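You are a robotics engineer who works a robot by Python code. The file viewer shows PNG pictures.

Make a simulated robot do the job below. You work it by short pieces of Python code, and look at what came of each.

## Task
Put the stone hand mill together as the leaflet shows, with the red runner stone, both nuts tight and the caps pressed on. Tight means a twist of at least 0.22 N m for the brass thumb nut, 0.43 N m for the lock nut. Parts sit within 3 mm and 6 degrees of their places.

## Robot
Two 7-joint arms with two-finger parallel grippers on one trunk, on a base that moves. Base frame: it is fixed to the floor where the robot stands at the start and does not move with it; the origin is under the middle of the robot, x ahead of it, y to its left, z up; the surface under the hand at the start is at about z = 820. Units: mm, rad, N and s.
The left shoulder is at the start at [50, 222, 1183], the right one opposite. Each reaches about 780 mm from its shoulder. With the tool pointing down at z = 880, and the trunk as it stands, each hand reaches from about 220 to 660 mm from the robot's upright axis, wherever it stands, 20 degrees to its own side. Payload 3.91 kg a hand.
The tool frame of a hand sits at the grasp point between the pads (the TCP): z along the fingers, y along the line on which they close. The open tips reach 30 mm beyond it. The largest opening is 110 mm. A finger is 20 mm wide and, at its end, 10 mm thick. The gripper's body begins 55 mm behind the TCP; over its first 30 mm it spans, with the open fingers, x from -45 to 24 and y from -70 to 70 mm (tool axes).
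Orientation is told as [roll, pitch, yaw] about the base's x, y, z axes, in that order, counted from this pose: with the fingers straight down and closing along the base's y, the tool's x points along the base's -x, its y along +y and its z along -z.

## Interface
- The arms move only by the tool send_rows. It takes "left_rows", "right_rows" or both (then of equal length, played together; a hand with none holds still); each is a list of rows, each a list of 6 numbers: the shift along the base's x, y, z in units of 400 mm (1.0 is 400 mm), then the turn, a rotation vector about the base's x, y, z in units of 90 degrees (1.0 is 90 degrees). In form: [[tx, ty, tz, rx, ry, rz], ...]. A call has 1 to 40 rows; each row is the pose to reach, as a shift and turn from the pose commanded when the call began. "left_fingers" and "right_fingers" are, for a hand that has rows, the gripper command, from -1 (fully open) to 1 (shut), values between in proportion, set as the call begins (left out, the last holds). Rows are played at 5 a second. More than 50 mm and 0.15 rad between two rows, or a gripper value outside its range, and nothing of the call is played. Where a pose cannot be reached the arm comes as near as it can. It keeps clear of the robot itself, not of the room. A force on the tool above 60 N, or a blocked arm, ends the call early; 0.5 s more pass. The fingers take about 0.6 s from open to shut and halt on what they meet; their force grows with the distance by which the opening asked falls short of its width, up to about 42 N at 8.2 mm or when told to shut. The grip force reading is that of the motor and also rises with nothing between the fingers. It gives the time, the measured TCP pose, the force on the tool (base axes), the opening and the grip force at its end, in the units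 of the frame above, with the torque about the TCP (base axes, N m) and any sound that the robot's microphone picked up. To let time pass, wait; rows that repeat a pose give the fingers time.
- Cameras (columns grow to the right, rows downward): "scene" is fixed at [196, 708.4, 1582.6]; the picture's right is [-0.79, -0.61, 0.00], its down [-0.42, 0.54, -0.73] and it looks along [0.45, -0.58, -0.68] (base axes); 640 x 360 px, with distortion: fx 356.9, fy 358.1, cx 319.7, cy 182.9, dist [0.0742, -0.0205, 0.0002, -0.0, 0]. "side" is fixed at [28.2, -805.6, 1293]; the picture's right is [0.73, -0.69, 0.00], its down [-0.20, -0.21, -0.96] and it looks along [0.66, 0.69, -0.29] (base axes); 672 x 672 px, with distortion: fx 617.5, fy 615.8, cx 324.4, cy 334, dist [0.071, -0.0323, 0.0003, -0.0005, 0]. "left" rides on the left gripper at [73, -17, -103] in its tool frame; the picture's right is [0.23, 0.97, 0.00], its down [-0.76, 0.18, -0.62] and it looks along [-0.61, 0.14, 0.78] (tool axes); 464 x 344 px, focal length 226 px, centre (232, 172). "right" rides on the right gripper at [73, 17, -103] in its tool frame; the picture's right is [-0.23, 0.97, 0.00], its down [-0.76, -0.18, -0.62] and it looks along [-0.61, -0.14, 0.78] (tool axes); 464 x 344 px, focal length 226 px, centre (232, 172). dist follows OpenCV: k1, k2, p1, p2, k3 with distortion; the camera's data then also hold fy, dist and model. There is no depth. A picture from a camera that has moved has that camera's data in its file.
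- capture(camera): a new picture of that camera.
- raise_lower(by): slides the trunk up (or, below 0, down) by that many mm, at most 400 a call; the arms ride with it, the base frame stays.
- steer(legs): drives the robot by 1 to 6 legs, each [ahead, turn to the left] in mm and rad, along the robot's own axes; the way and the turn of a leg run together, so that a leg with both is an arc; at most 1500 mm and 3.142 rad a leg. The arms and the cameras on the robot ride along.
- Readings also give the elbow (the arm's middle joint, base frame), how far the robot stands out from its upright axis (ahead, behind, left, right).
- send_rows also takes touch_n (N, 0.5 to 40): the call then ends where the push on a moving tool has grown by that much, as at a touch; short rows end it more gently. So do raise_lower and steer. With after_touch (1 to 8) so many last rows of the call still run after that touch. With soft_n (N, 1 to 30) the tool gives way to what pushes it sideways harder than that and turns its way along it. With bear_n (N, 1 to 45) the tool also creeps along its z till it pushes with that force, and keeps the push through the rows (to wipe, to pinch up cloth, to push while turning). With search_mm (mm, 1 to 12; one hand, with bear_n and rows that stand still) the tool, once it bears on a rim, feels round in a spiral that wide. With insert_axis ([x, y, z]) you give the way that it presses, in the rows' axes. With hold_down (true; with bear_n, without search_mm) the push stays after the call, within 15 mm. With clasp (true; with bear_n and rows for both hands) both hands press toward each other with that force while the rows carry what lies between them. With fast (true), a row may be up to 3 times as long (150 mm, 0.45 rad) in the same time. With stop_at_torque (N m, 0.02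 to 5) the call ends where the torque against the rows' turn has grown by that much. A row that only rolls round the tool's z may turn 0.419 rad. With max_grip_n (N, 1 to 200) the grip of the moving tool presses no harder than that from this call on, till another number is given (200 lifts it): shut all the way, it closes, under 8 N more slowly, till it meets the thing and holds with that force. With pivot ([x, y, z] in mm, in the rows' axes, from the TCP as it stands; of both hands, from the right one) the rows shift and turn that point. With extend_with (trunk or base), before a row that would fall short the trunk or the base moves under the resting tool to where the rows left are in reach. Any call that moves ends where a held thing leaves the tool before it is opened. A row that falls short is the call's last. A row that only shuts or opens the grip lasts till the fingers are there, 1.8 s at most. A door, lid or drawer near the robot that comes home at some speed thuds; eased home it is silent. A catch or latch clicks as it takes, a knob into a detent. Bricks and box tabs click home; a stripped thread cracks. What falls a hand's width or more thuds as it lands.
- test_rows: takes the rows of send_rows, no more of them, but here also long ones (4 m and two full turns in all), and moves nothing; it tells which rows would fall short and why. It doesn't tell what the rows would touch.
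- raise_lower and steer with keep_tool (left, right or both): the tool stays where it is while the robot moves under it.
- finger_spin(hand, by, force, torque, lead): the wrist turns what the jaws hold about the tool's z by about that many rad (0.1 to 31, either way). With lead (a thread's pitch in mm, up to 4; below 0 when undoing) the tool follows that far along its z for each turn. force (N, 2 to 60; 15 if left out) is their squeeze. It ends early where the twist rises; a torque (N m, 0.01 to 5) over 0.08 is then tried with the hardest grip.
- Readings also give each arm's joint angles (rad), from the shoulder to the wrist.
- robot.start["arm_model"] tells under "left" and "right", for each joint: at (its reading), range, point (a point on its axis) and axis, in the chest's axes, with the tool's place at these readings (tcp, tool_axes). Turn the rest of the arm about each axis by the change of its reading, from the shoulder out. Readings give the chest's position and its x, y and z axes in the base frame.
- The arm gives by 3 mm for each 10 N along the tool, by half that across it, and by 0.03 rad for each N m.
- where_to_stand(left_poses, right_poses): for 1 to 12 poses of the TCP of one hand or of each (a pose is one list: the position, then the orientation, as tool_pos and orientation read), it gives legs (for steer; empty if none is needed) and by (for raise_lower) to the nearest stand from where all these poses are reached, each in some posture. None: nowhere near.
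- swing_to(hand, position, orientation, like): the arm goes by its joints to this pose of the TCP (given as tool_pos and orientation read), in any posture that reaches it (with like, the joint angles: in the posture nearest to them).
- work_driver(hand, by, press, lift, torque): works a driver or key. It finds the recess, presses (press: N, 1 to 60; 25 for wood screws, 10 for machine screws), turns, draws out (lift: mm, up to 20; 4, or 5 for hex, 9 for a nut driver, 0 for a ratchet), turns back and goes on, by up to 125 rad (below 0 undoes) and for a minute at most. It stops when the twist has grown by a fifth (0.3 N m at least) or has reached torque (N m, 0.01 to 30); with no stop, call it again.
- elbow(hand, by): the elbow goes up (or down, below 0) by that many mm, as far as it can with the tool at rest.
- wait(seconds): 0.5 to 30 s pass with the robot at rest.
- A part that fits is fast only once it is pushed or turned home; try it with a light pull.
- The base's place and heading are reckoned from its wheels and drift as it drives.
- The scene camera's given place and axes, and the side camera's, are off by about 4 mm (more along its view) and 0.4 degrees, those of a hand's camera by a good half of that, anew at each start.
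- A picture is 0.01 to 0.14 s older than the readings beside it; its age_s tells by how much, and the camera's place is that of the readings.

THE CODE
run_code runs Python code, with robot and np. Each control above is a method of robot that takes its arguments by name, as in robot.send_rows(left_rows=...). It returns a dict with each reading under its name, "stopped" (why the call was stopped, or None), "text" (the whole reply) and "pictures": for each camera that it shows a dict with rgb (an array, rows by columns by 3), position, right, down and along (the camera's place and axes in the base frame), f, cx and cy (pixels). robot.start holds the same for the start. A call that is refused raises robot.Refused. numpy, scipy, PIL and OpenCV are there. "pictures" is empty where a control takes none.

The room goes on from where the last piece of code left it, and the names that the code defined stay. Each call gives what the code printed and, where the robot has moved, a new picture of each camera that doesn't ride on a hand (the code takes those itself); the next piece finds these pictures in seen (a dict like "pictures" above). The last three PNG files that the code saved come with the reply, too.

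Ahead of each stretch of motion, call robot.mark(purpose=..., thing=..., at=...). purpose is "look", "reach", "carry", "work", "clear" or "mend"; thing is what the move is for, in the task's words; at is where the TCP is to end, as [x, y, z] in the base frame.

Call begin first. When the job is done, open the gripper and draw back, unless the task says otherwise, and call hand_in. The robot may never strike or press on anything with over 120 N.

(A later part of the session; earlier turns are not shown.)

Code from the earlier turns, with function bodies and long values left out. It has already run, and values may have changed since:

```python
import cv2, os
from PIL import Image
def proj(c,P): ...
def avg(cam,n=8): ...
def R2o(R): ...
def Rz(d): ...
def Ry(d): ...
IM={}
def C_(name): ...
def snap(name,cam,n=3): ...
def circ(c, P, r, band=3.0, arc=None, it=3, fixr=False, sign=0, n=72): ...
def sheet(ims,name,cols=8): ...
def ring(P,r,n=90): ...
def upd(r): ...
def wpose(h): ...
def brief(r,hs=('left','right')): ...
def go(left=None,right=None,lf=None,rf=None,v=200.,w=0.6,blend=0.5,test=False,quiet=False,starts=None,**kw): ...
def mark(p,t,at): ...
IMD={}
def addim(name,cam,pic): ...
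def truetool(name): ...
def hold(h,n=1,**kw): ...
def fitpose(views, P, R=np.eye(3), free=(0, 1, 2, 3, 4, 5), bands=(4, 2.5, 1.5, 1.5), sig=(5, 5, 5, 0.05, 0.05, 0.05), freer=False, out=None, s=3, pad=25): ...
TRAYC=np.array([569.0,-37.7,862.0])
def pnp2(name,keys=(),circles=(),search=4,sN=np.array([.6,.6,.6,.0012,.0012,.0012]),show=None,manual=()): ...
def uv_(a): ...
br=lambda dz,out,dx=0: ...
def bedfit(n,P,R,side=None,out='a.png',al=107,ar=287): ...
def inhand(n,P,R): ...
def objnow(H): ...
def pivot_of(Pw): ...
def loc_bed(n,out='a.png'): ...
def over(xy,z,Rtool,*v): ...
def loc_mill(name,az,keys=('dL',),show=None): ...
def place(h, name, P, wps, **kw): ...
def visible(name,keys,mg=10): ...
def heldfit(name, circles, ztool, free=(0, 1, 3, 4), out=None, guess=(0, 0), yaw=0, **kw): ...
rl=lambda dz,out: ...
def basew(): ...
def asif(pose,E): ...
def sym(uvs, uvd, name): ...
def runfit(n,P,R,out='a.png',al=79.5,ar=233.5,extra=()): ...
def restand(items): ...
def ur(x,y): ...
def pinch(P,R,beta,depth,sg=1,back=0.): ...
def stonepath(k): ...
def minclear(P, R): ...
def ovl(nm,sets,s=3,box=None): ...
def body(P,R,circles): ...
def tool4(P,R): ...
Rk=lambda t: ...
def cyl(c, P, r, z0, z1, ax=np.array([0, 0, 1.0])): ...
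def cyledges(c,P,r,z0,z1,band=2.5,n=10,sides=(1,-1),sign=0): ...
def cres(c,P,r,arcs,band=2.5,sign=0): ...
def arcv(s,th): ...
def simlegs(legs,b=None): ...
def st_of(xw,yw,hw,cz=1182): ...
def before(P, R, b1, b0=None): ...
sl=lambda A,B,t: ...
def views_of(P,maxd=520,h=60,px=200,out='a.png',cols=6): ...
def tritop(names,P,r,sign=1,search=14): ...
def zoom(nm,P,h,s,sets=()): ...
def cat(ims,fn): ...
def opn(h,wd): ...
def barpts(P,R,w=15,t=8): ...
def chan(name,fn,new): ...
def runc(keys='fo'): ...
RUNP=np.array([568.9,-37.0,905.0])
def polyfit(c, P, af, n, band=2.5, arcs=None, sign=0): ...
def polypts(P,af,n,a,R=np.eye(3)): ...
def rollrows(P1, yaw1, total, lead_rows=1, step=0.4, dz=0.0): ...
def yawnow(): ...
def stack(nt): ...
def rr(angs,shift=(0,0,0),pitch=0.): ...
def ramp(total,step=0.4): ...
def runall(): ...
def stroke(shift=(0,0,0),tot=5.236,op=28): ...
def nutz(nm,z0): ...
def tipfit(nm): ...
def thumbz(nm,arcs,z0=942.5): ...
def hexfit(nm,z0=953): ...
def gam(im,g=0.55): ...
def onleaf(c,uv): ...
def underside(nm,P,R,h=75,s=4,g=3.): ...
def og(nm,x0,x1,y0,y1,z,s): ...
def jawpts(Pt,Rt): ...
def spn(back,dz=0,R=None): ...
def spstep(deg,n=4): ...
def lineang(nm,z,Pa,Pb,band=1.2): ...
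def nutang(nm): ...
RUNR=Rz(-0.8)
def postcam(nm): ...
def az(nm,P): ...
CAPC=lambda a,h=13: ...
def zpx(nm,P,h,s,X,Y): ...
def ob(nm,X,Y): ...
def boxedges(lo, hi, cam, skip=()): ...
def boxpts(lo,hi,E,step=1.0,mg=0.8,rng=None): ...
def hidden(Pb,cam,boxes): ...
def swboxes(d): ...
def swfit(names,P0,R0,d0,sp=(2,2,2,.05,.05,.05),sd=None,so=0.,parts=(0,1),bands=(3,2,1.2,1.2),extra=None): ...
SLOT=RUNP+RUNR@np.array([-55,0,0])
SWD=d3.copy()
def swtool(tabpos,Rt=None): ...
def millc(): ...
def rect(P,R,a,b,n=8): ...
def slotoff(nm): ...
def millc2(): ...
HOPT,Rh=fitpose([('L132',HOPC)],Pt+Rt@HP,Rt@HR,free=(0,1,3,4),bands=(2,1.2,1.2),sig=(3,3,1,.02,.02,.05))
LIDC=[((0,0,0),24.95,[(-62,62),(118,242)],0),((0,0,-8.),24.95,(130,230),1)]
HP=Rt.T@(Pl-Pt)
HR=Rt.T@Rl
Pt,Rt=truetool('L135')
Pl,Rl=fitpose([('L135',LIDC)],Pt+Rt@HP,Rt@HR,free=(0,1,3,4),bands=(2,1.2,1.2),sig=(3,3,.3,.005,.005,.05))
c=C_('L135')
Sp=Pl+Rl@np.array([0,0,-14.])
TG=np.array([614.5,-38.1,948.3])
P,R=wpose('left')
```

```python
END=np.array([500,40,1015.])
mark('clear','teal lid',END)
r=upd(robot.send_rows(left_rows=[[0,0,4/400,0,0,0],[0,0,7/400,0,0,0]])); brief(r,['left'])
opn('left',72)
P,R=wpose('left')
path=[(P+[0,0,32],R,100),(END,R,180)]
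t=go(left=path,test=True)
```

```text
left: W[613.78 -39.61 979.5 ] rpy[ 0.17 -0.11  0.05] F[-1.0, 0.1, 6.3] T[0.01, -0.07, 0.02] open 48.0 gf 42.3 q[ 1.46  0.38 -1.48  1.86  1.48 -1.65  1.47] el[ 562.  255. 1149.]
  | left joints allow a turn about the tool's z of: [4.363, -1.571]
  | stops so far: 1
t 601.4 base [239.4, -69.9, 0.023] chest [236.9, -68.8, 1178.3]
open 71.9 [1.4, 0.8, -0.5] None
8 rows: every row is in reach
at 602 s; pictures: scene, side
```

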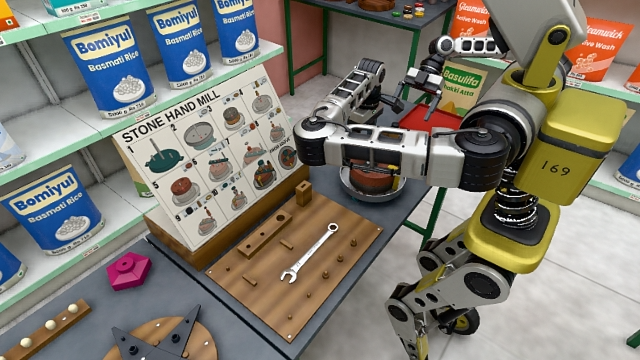

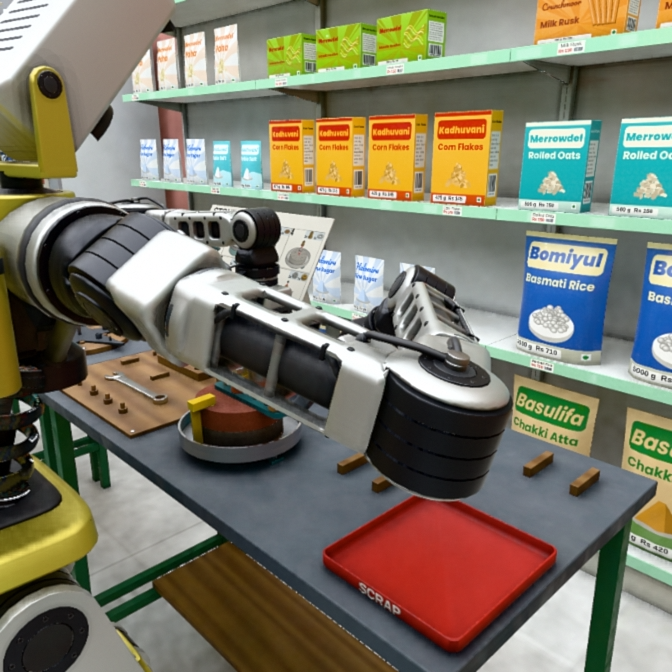

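```python
END=np.array([548,95,1030.])
mark('clear','teal lid',END)
P,R=wpose('left')
path=[(P+[0,0,36],R,110),(END,R,190)]
t=go(left=path,test=True)
if 'every row is in reach' in t['text']:
    r=go(left=path,v=200,lf=-1)
    snap('L138','left',6); snap('R138','right',6); IMD['R138']=IMD['R57'].copy()
    Image.fromarray(ovl('L138',[],3)).save('a.png')
    Image.fromarray(zoom('R138',RUNP,85,6)).save('b.png')
```

```text
9 rows: every row is in reach
left: W[ 547.19   96.05 1026.3 ] rpy[ 0.06 -0.06 -0.01] F[-0.1, -0.4, 0.4] T[-0.01, 0.0, 0.01] open 109.6 gf 0.2 q[ 1.49  0.9  -1.33  2.31  1.65 -1.74  1.41] el[ 479.  379. 1167.]
  | left joints allow a turn about the tool's z of: [4.363, -1.571]
  | stops so far: 1
t 604.7 base [239.4, -69.9, 0.023] chest [237.3, -68.8, 1178.6]
at 605 s; pictures: scene, side, a.png, b.png
```

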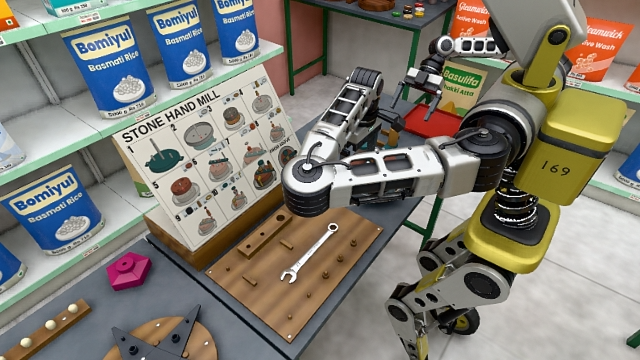

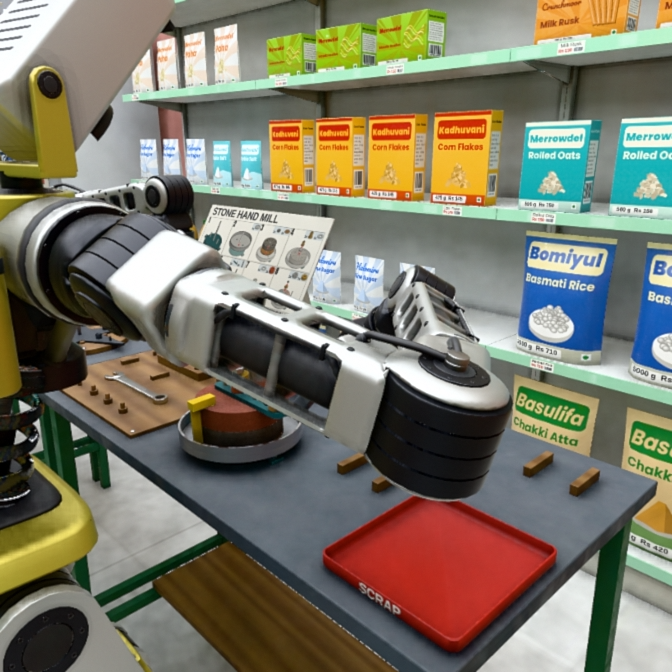

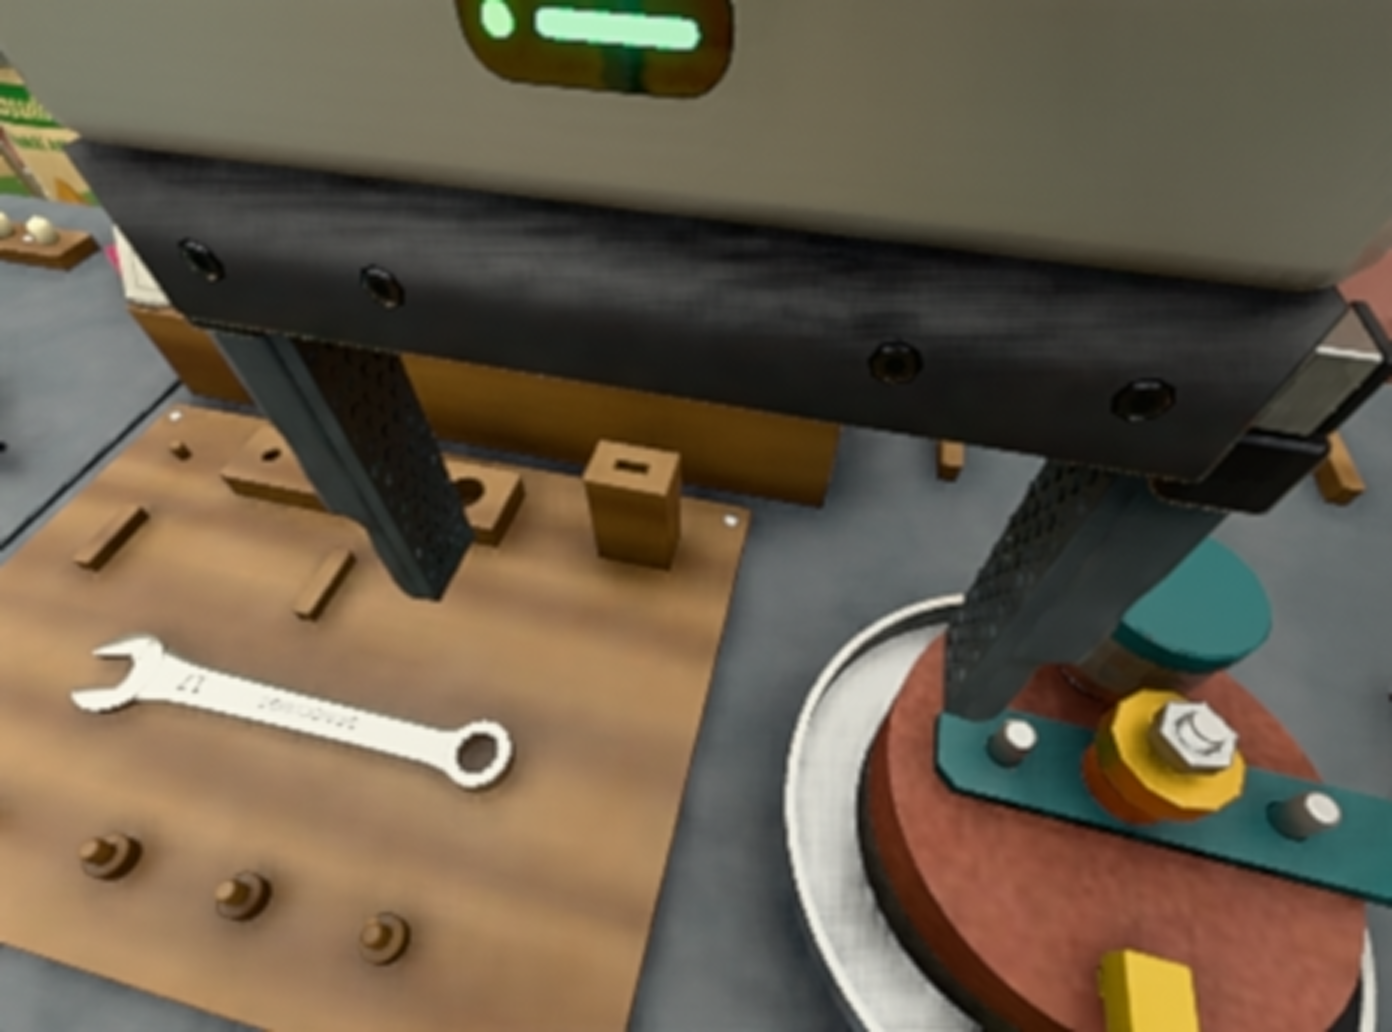

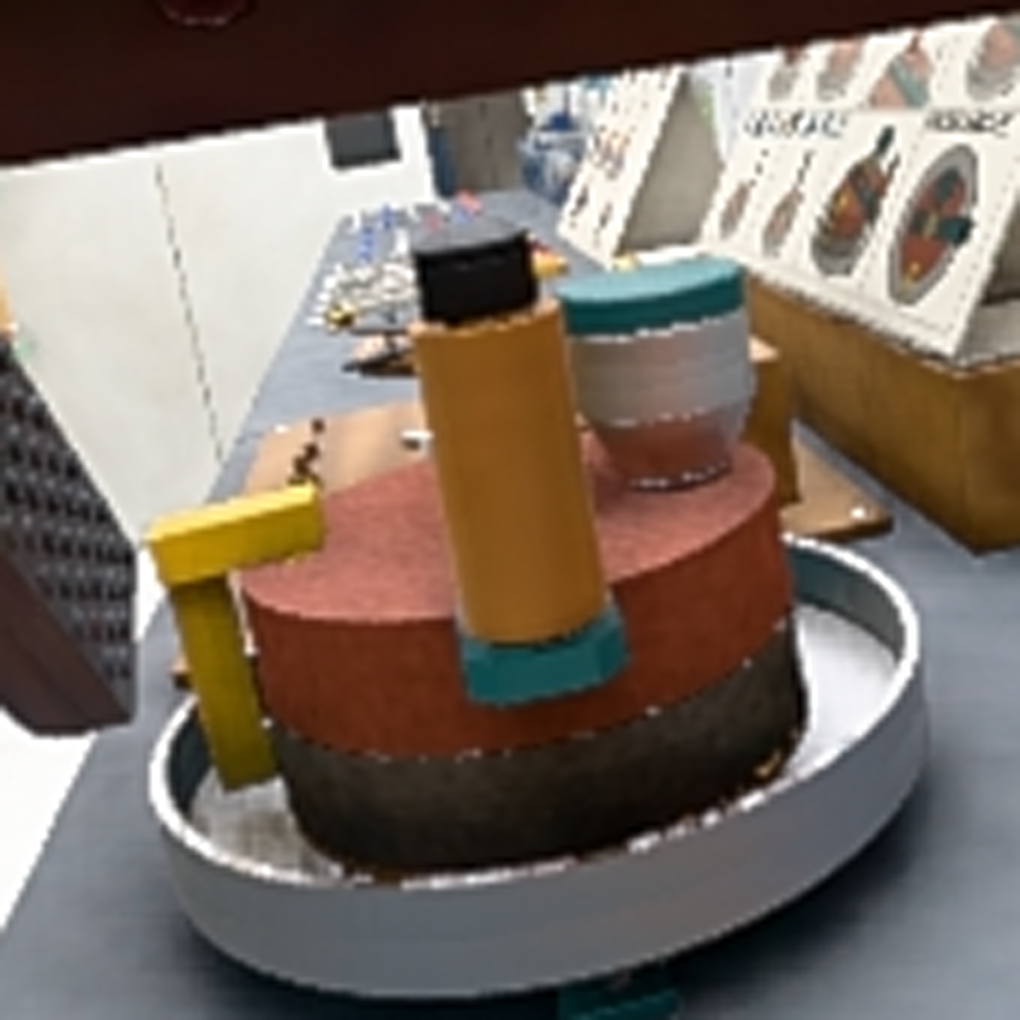

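```python
IMD['L138']=IMD['L135'].copy()
pnp2('L138',[],[(RUNP,70.15,[(75,150)],0),(TRAYC,100.2,[(25,140)],-1),(RUNP+RUNR@np.array([0,36,22.8]),4.1,None,-1),(RUNP+RUNR@np.array([0,-46,22.8]),4.1,None,-1)],sN=np.array([1,1,.7,.002,.002,.002]))
Pn=SLOT+RUNR@np.array([-13.18,0,12.3])
Ps,Rs,d,sets=swfit(['R138','L138'],Pn,RUNR@Ry(-3),SWD,sp=(2,2,2,.05,.05,.05),so=0.6,bands=(2,1.5,1.2))
print('nominal',Pn,'tab top now',Ps+Rs@[13.18,0,-12.95],'slot',SLOT)
Pr,Rr,d,s2=swfit(['R128'],Pn,RUNR,SWD,sp=(2,.5,2,.005,.05,.005),bands=(2,1.5,1.2))
Pr2,Rr2,d,s3=swfit(['R138'],Pn,RUNR@Ry(-3),SWD,sp=(2,.5,2,.005,.05,.005),bands=(2,1.5,1.2))
print('lid',circ(C_('L138'),np.array([614.6,-38,956.3]),24.95,2,arc=(-170,10),fixr=True,sign=0))
cat([zoom('R138',Ps-[0,0,30],35,9,sets['R138']),zoom('L138',Ps,35,9,sets['L138'])],'a.png')
print([n for n in IM if n[0] in 'lr' and n[1:].isdigit() and int(n[1:])<7])
import os; print([f for f in os.listdir('.') if f.endswith('.png')])
```

```text
pnp L138 [ 0.15 -0.7  -0.37] [-0.06 -0.12  0.15] res [] edge med 0.19 n 133
P [500.37 -35.5  918.11] rot [ 1.05 -1.82  1.07] dims [ 40.67  16.02  12.95 -20.52  -5.61   3.75  60.36  10.13  16.23  16.4   12.47] med px 0.18 n 388
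[[ 0.16  0.1  -0.11]
 [-0.19 -0.05  0.19]]
nominal [500.73 -36.05 917.3 ] tab top now [513.95 -35.02 905.59] slot [513.91 -36.23 905.  ]
P [499.83 -33.84 918.56] rot [ 0.68 -0.69 -0.44] dims [ 40.67  16.02  12.95 -20.52  -5.61   3.75  60.36  10.13  16.23  16.4   12.47] med px 0.20 n 329
P [500.58 -35.63 918.08] rot [ 0.82 -1.87  0.93] dims [ 40.67  16.02  12.95 -20.52  -5.61   3.75  60.36  10.13  16.23  16.4   12.47] med px 0.19 n 329
lid (array([615.58, -39.15, 956.3 ]), 24.95, 0.16667522248686595)
['l0', 'r0', 'l1', 'r1', 'r2', 'l2', 'l3', 'l4', 'l5', 'l6']
['r.png', 'a.png', 'c.png', 'sc.png', 'r14.png', 'l14.png', 'l.png', 'sd11.png', 'b.png']
at 605 s; pictures: a.png
```

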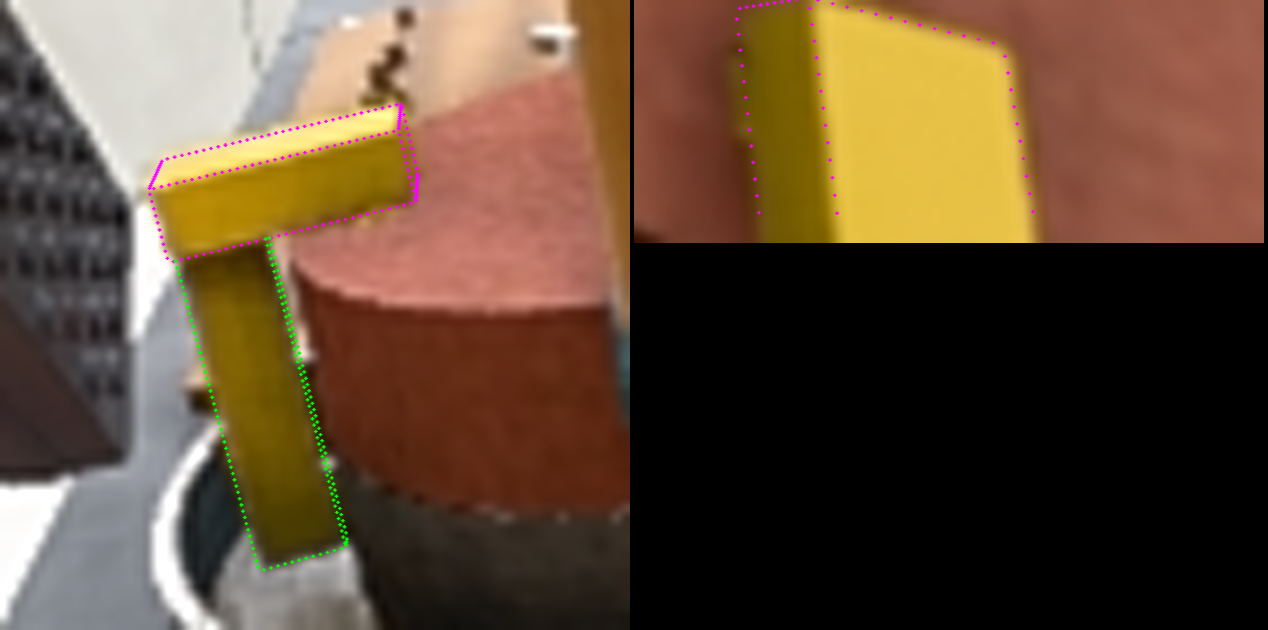

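```python
def leaf(nm,y0,y1,s0,s1,s=4):
    c=C_(nm); u=np.array([0.566,0,1.]); u/=np.linalg.norm(u)
    Y,S=np.meshgrid(np.arange(y1,y0,-1/s),np.arange(s1,s0,-1/s))
    Pw=np.array([738,0,894.])+S[...,None]*u+Y[...,None]*np.array([0,1.,0])
    uv=proj(c,Pw).astype(np.float32); return cv2.remap(c['rgb'],uv[...,0],uv[...,1],cv2.INTER_CUBIC)
ims=[leaf(n,60,500,-5,330,1.1) for n in('l1','l2','l3','l4','l5','l6')]
sheet(ims,'a.png',3)
cat([leaf('L124',60,290,-5,130,4)],'b.png')
```

```text
at 605 s; pictures: a.png, b.png
```

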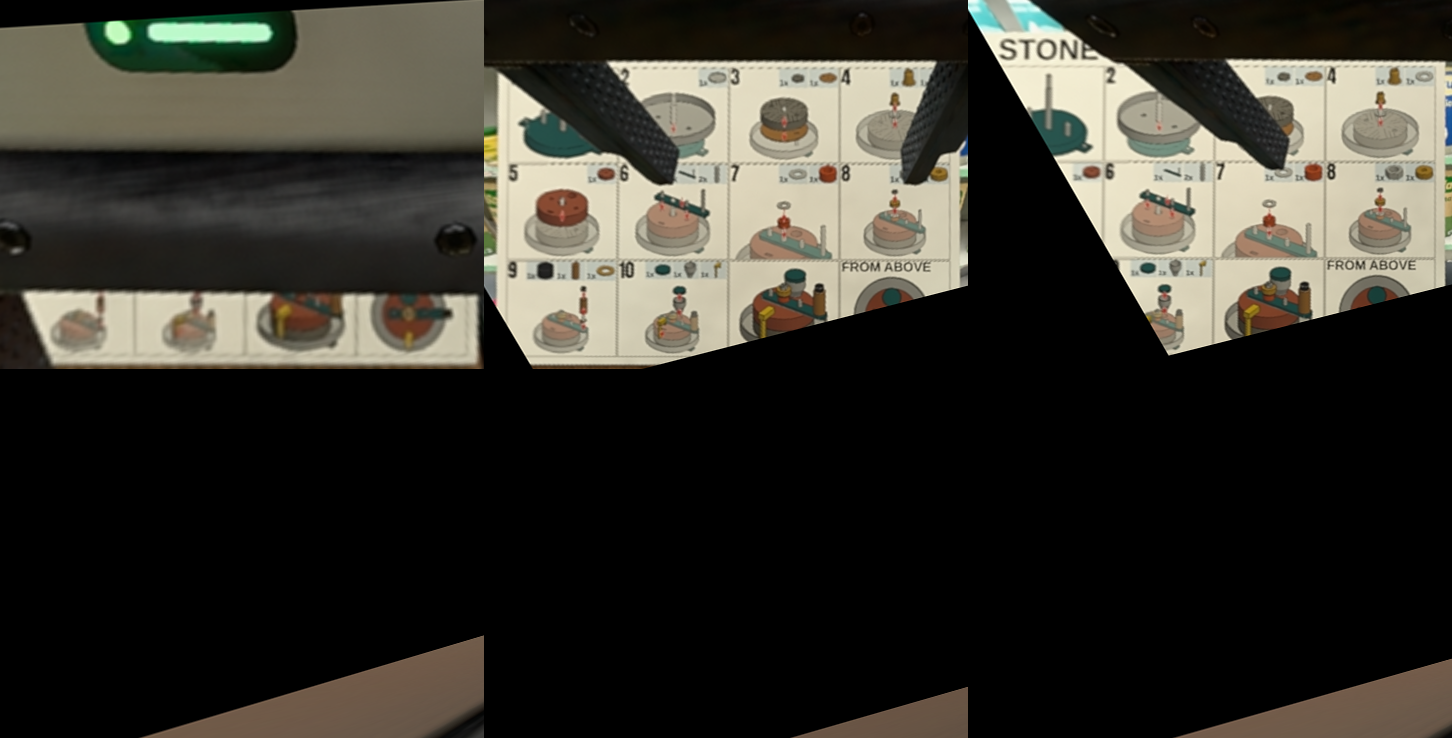

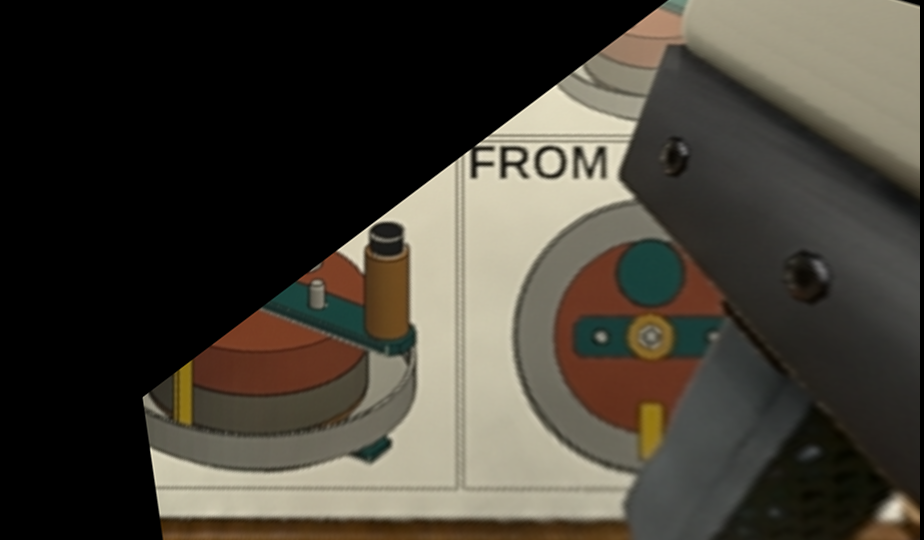

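```python
P,R=wpose('right'); print(P)
E=P+np.array([-105,-45,12.]); RE=Rz(-10)@R
t=go(right=[(E,RE)],test=True)
if 'every row is in reach' in t['text']:
    mark('clear','stone hand mill',E)
    r=go(right=[(E,RE)],v=170)
    snap('R139','right',8); IMD['R139']=IMD['R57'].copy(); addim('sd139','side',avg('side',6))
    cat([zoom('R139',RUNP+[0,0,10],70,6),zoom('R139',np.array([569,-37,940.]),22,18)],'a.png')
    Image.fromarray(zoom('sd139',RUNP+[0,0,10],75,6)).save('b.png')
```

```text
[ 576.4  -265.31  984.8 ]
6 rows: every row is in reach
right: W[ 475.75 -308.49  997.3 ] rpy[ -0.06 -42.28  78.66] F[0.0, -0.4, 0.3] T[-0.02, 0.0, -0.01] open 110.0 gf 0.1 q[ 0.55  2.01 -0.96  2.51  2.34 -0.64 -1.3 ] el[ 253. -568. 1277.]
  | right hand out of reach, approached as far as the arm can: row 6 (row 6: joint 4 at its end (1 is at the shoulder); short by 4.0 mm and 0.0 rad)
  | right joints allow a turn about the tool's z of: [4.712, -1.92]
  | stops so far: 1
t 606.4 base [239.4, -69.9, 0.023] chest [237.3, -68.8, 1178.6]
at 606 s; pictures: scene, side, a.png, b.png
```

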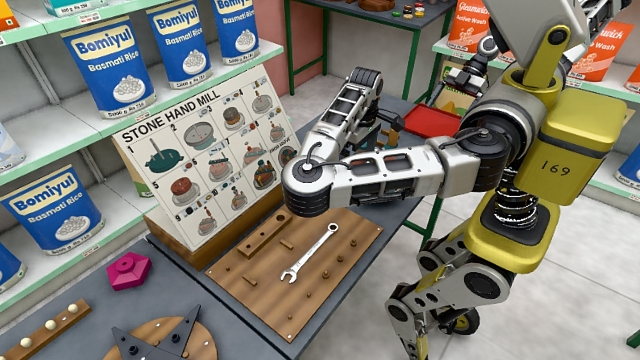

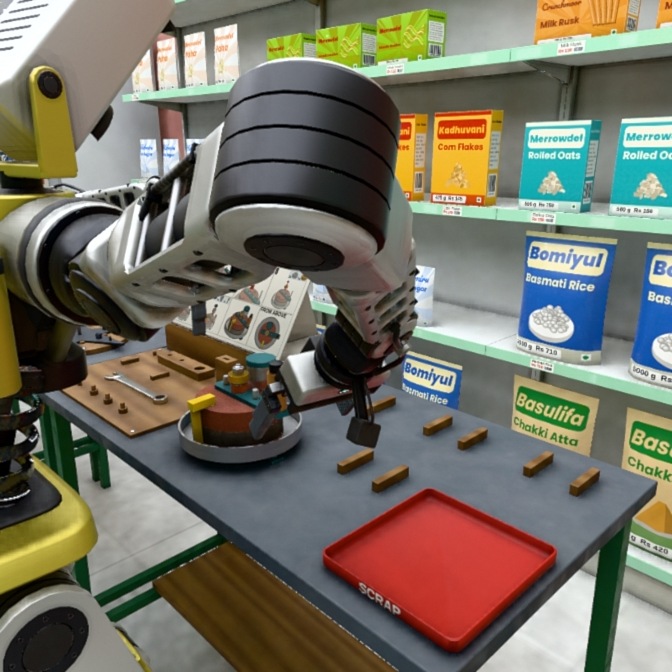

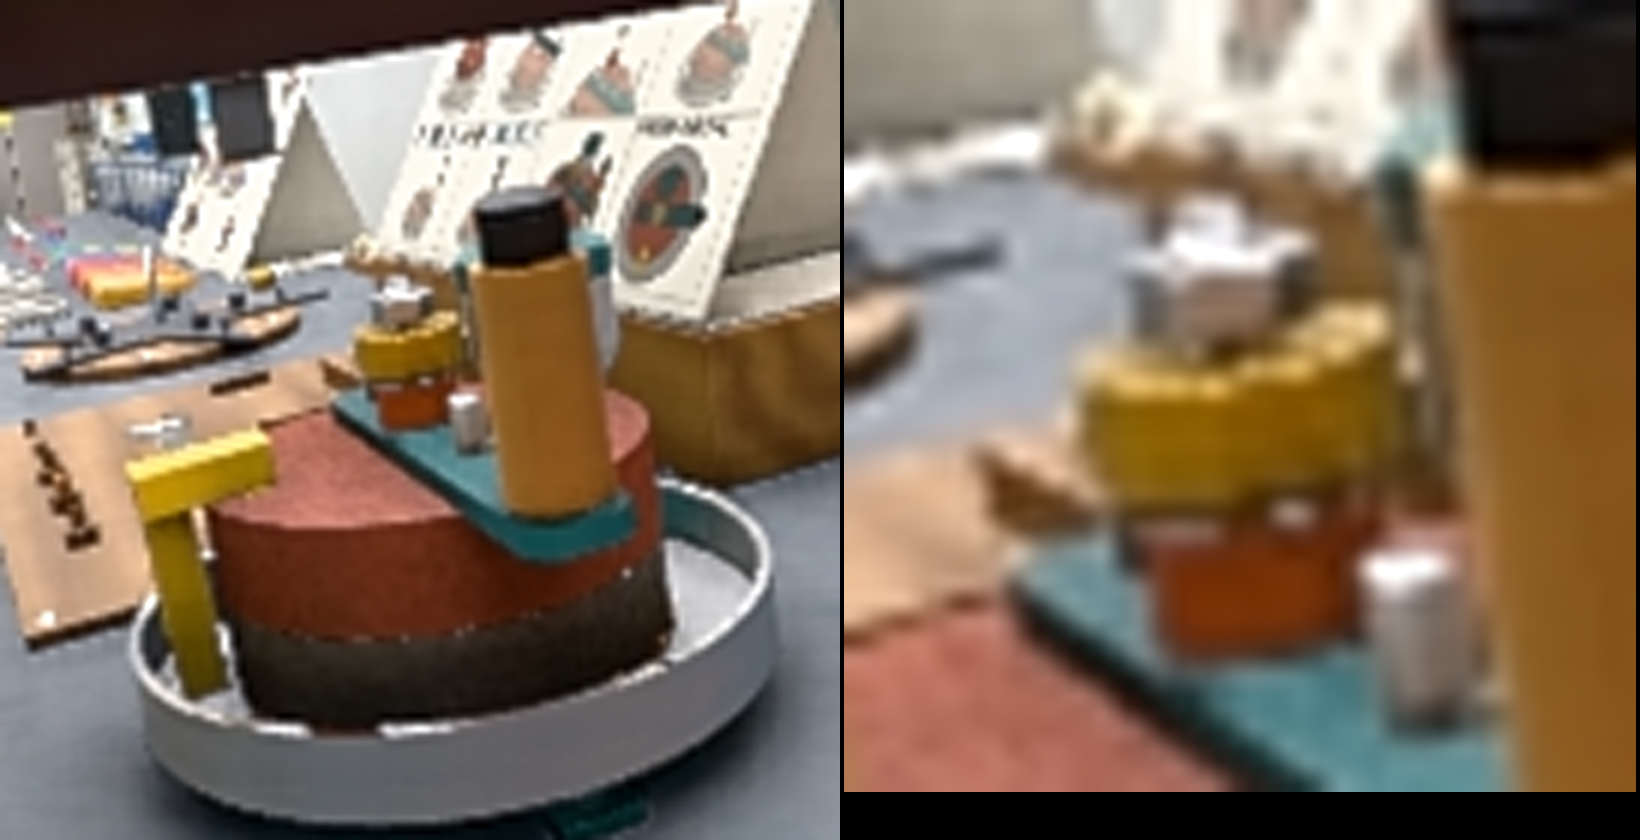

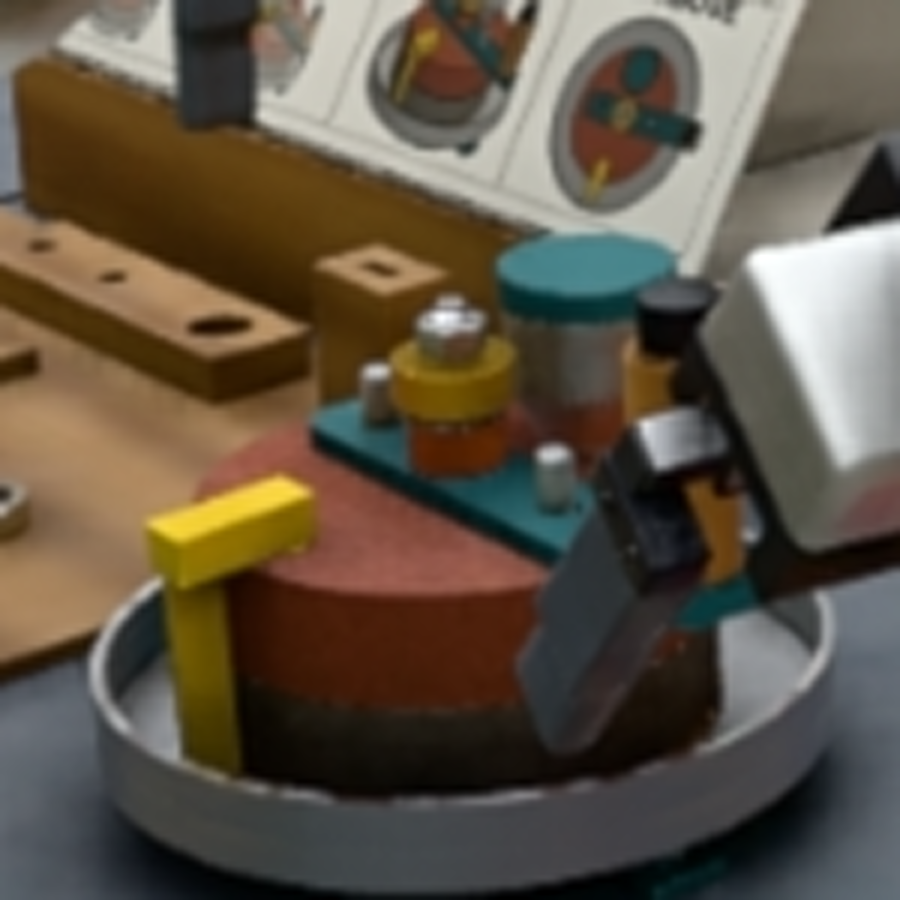

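Request:
hand_in()

```text
Handed in.
```

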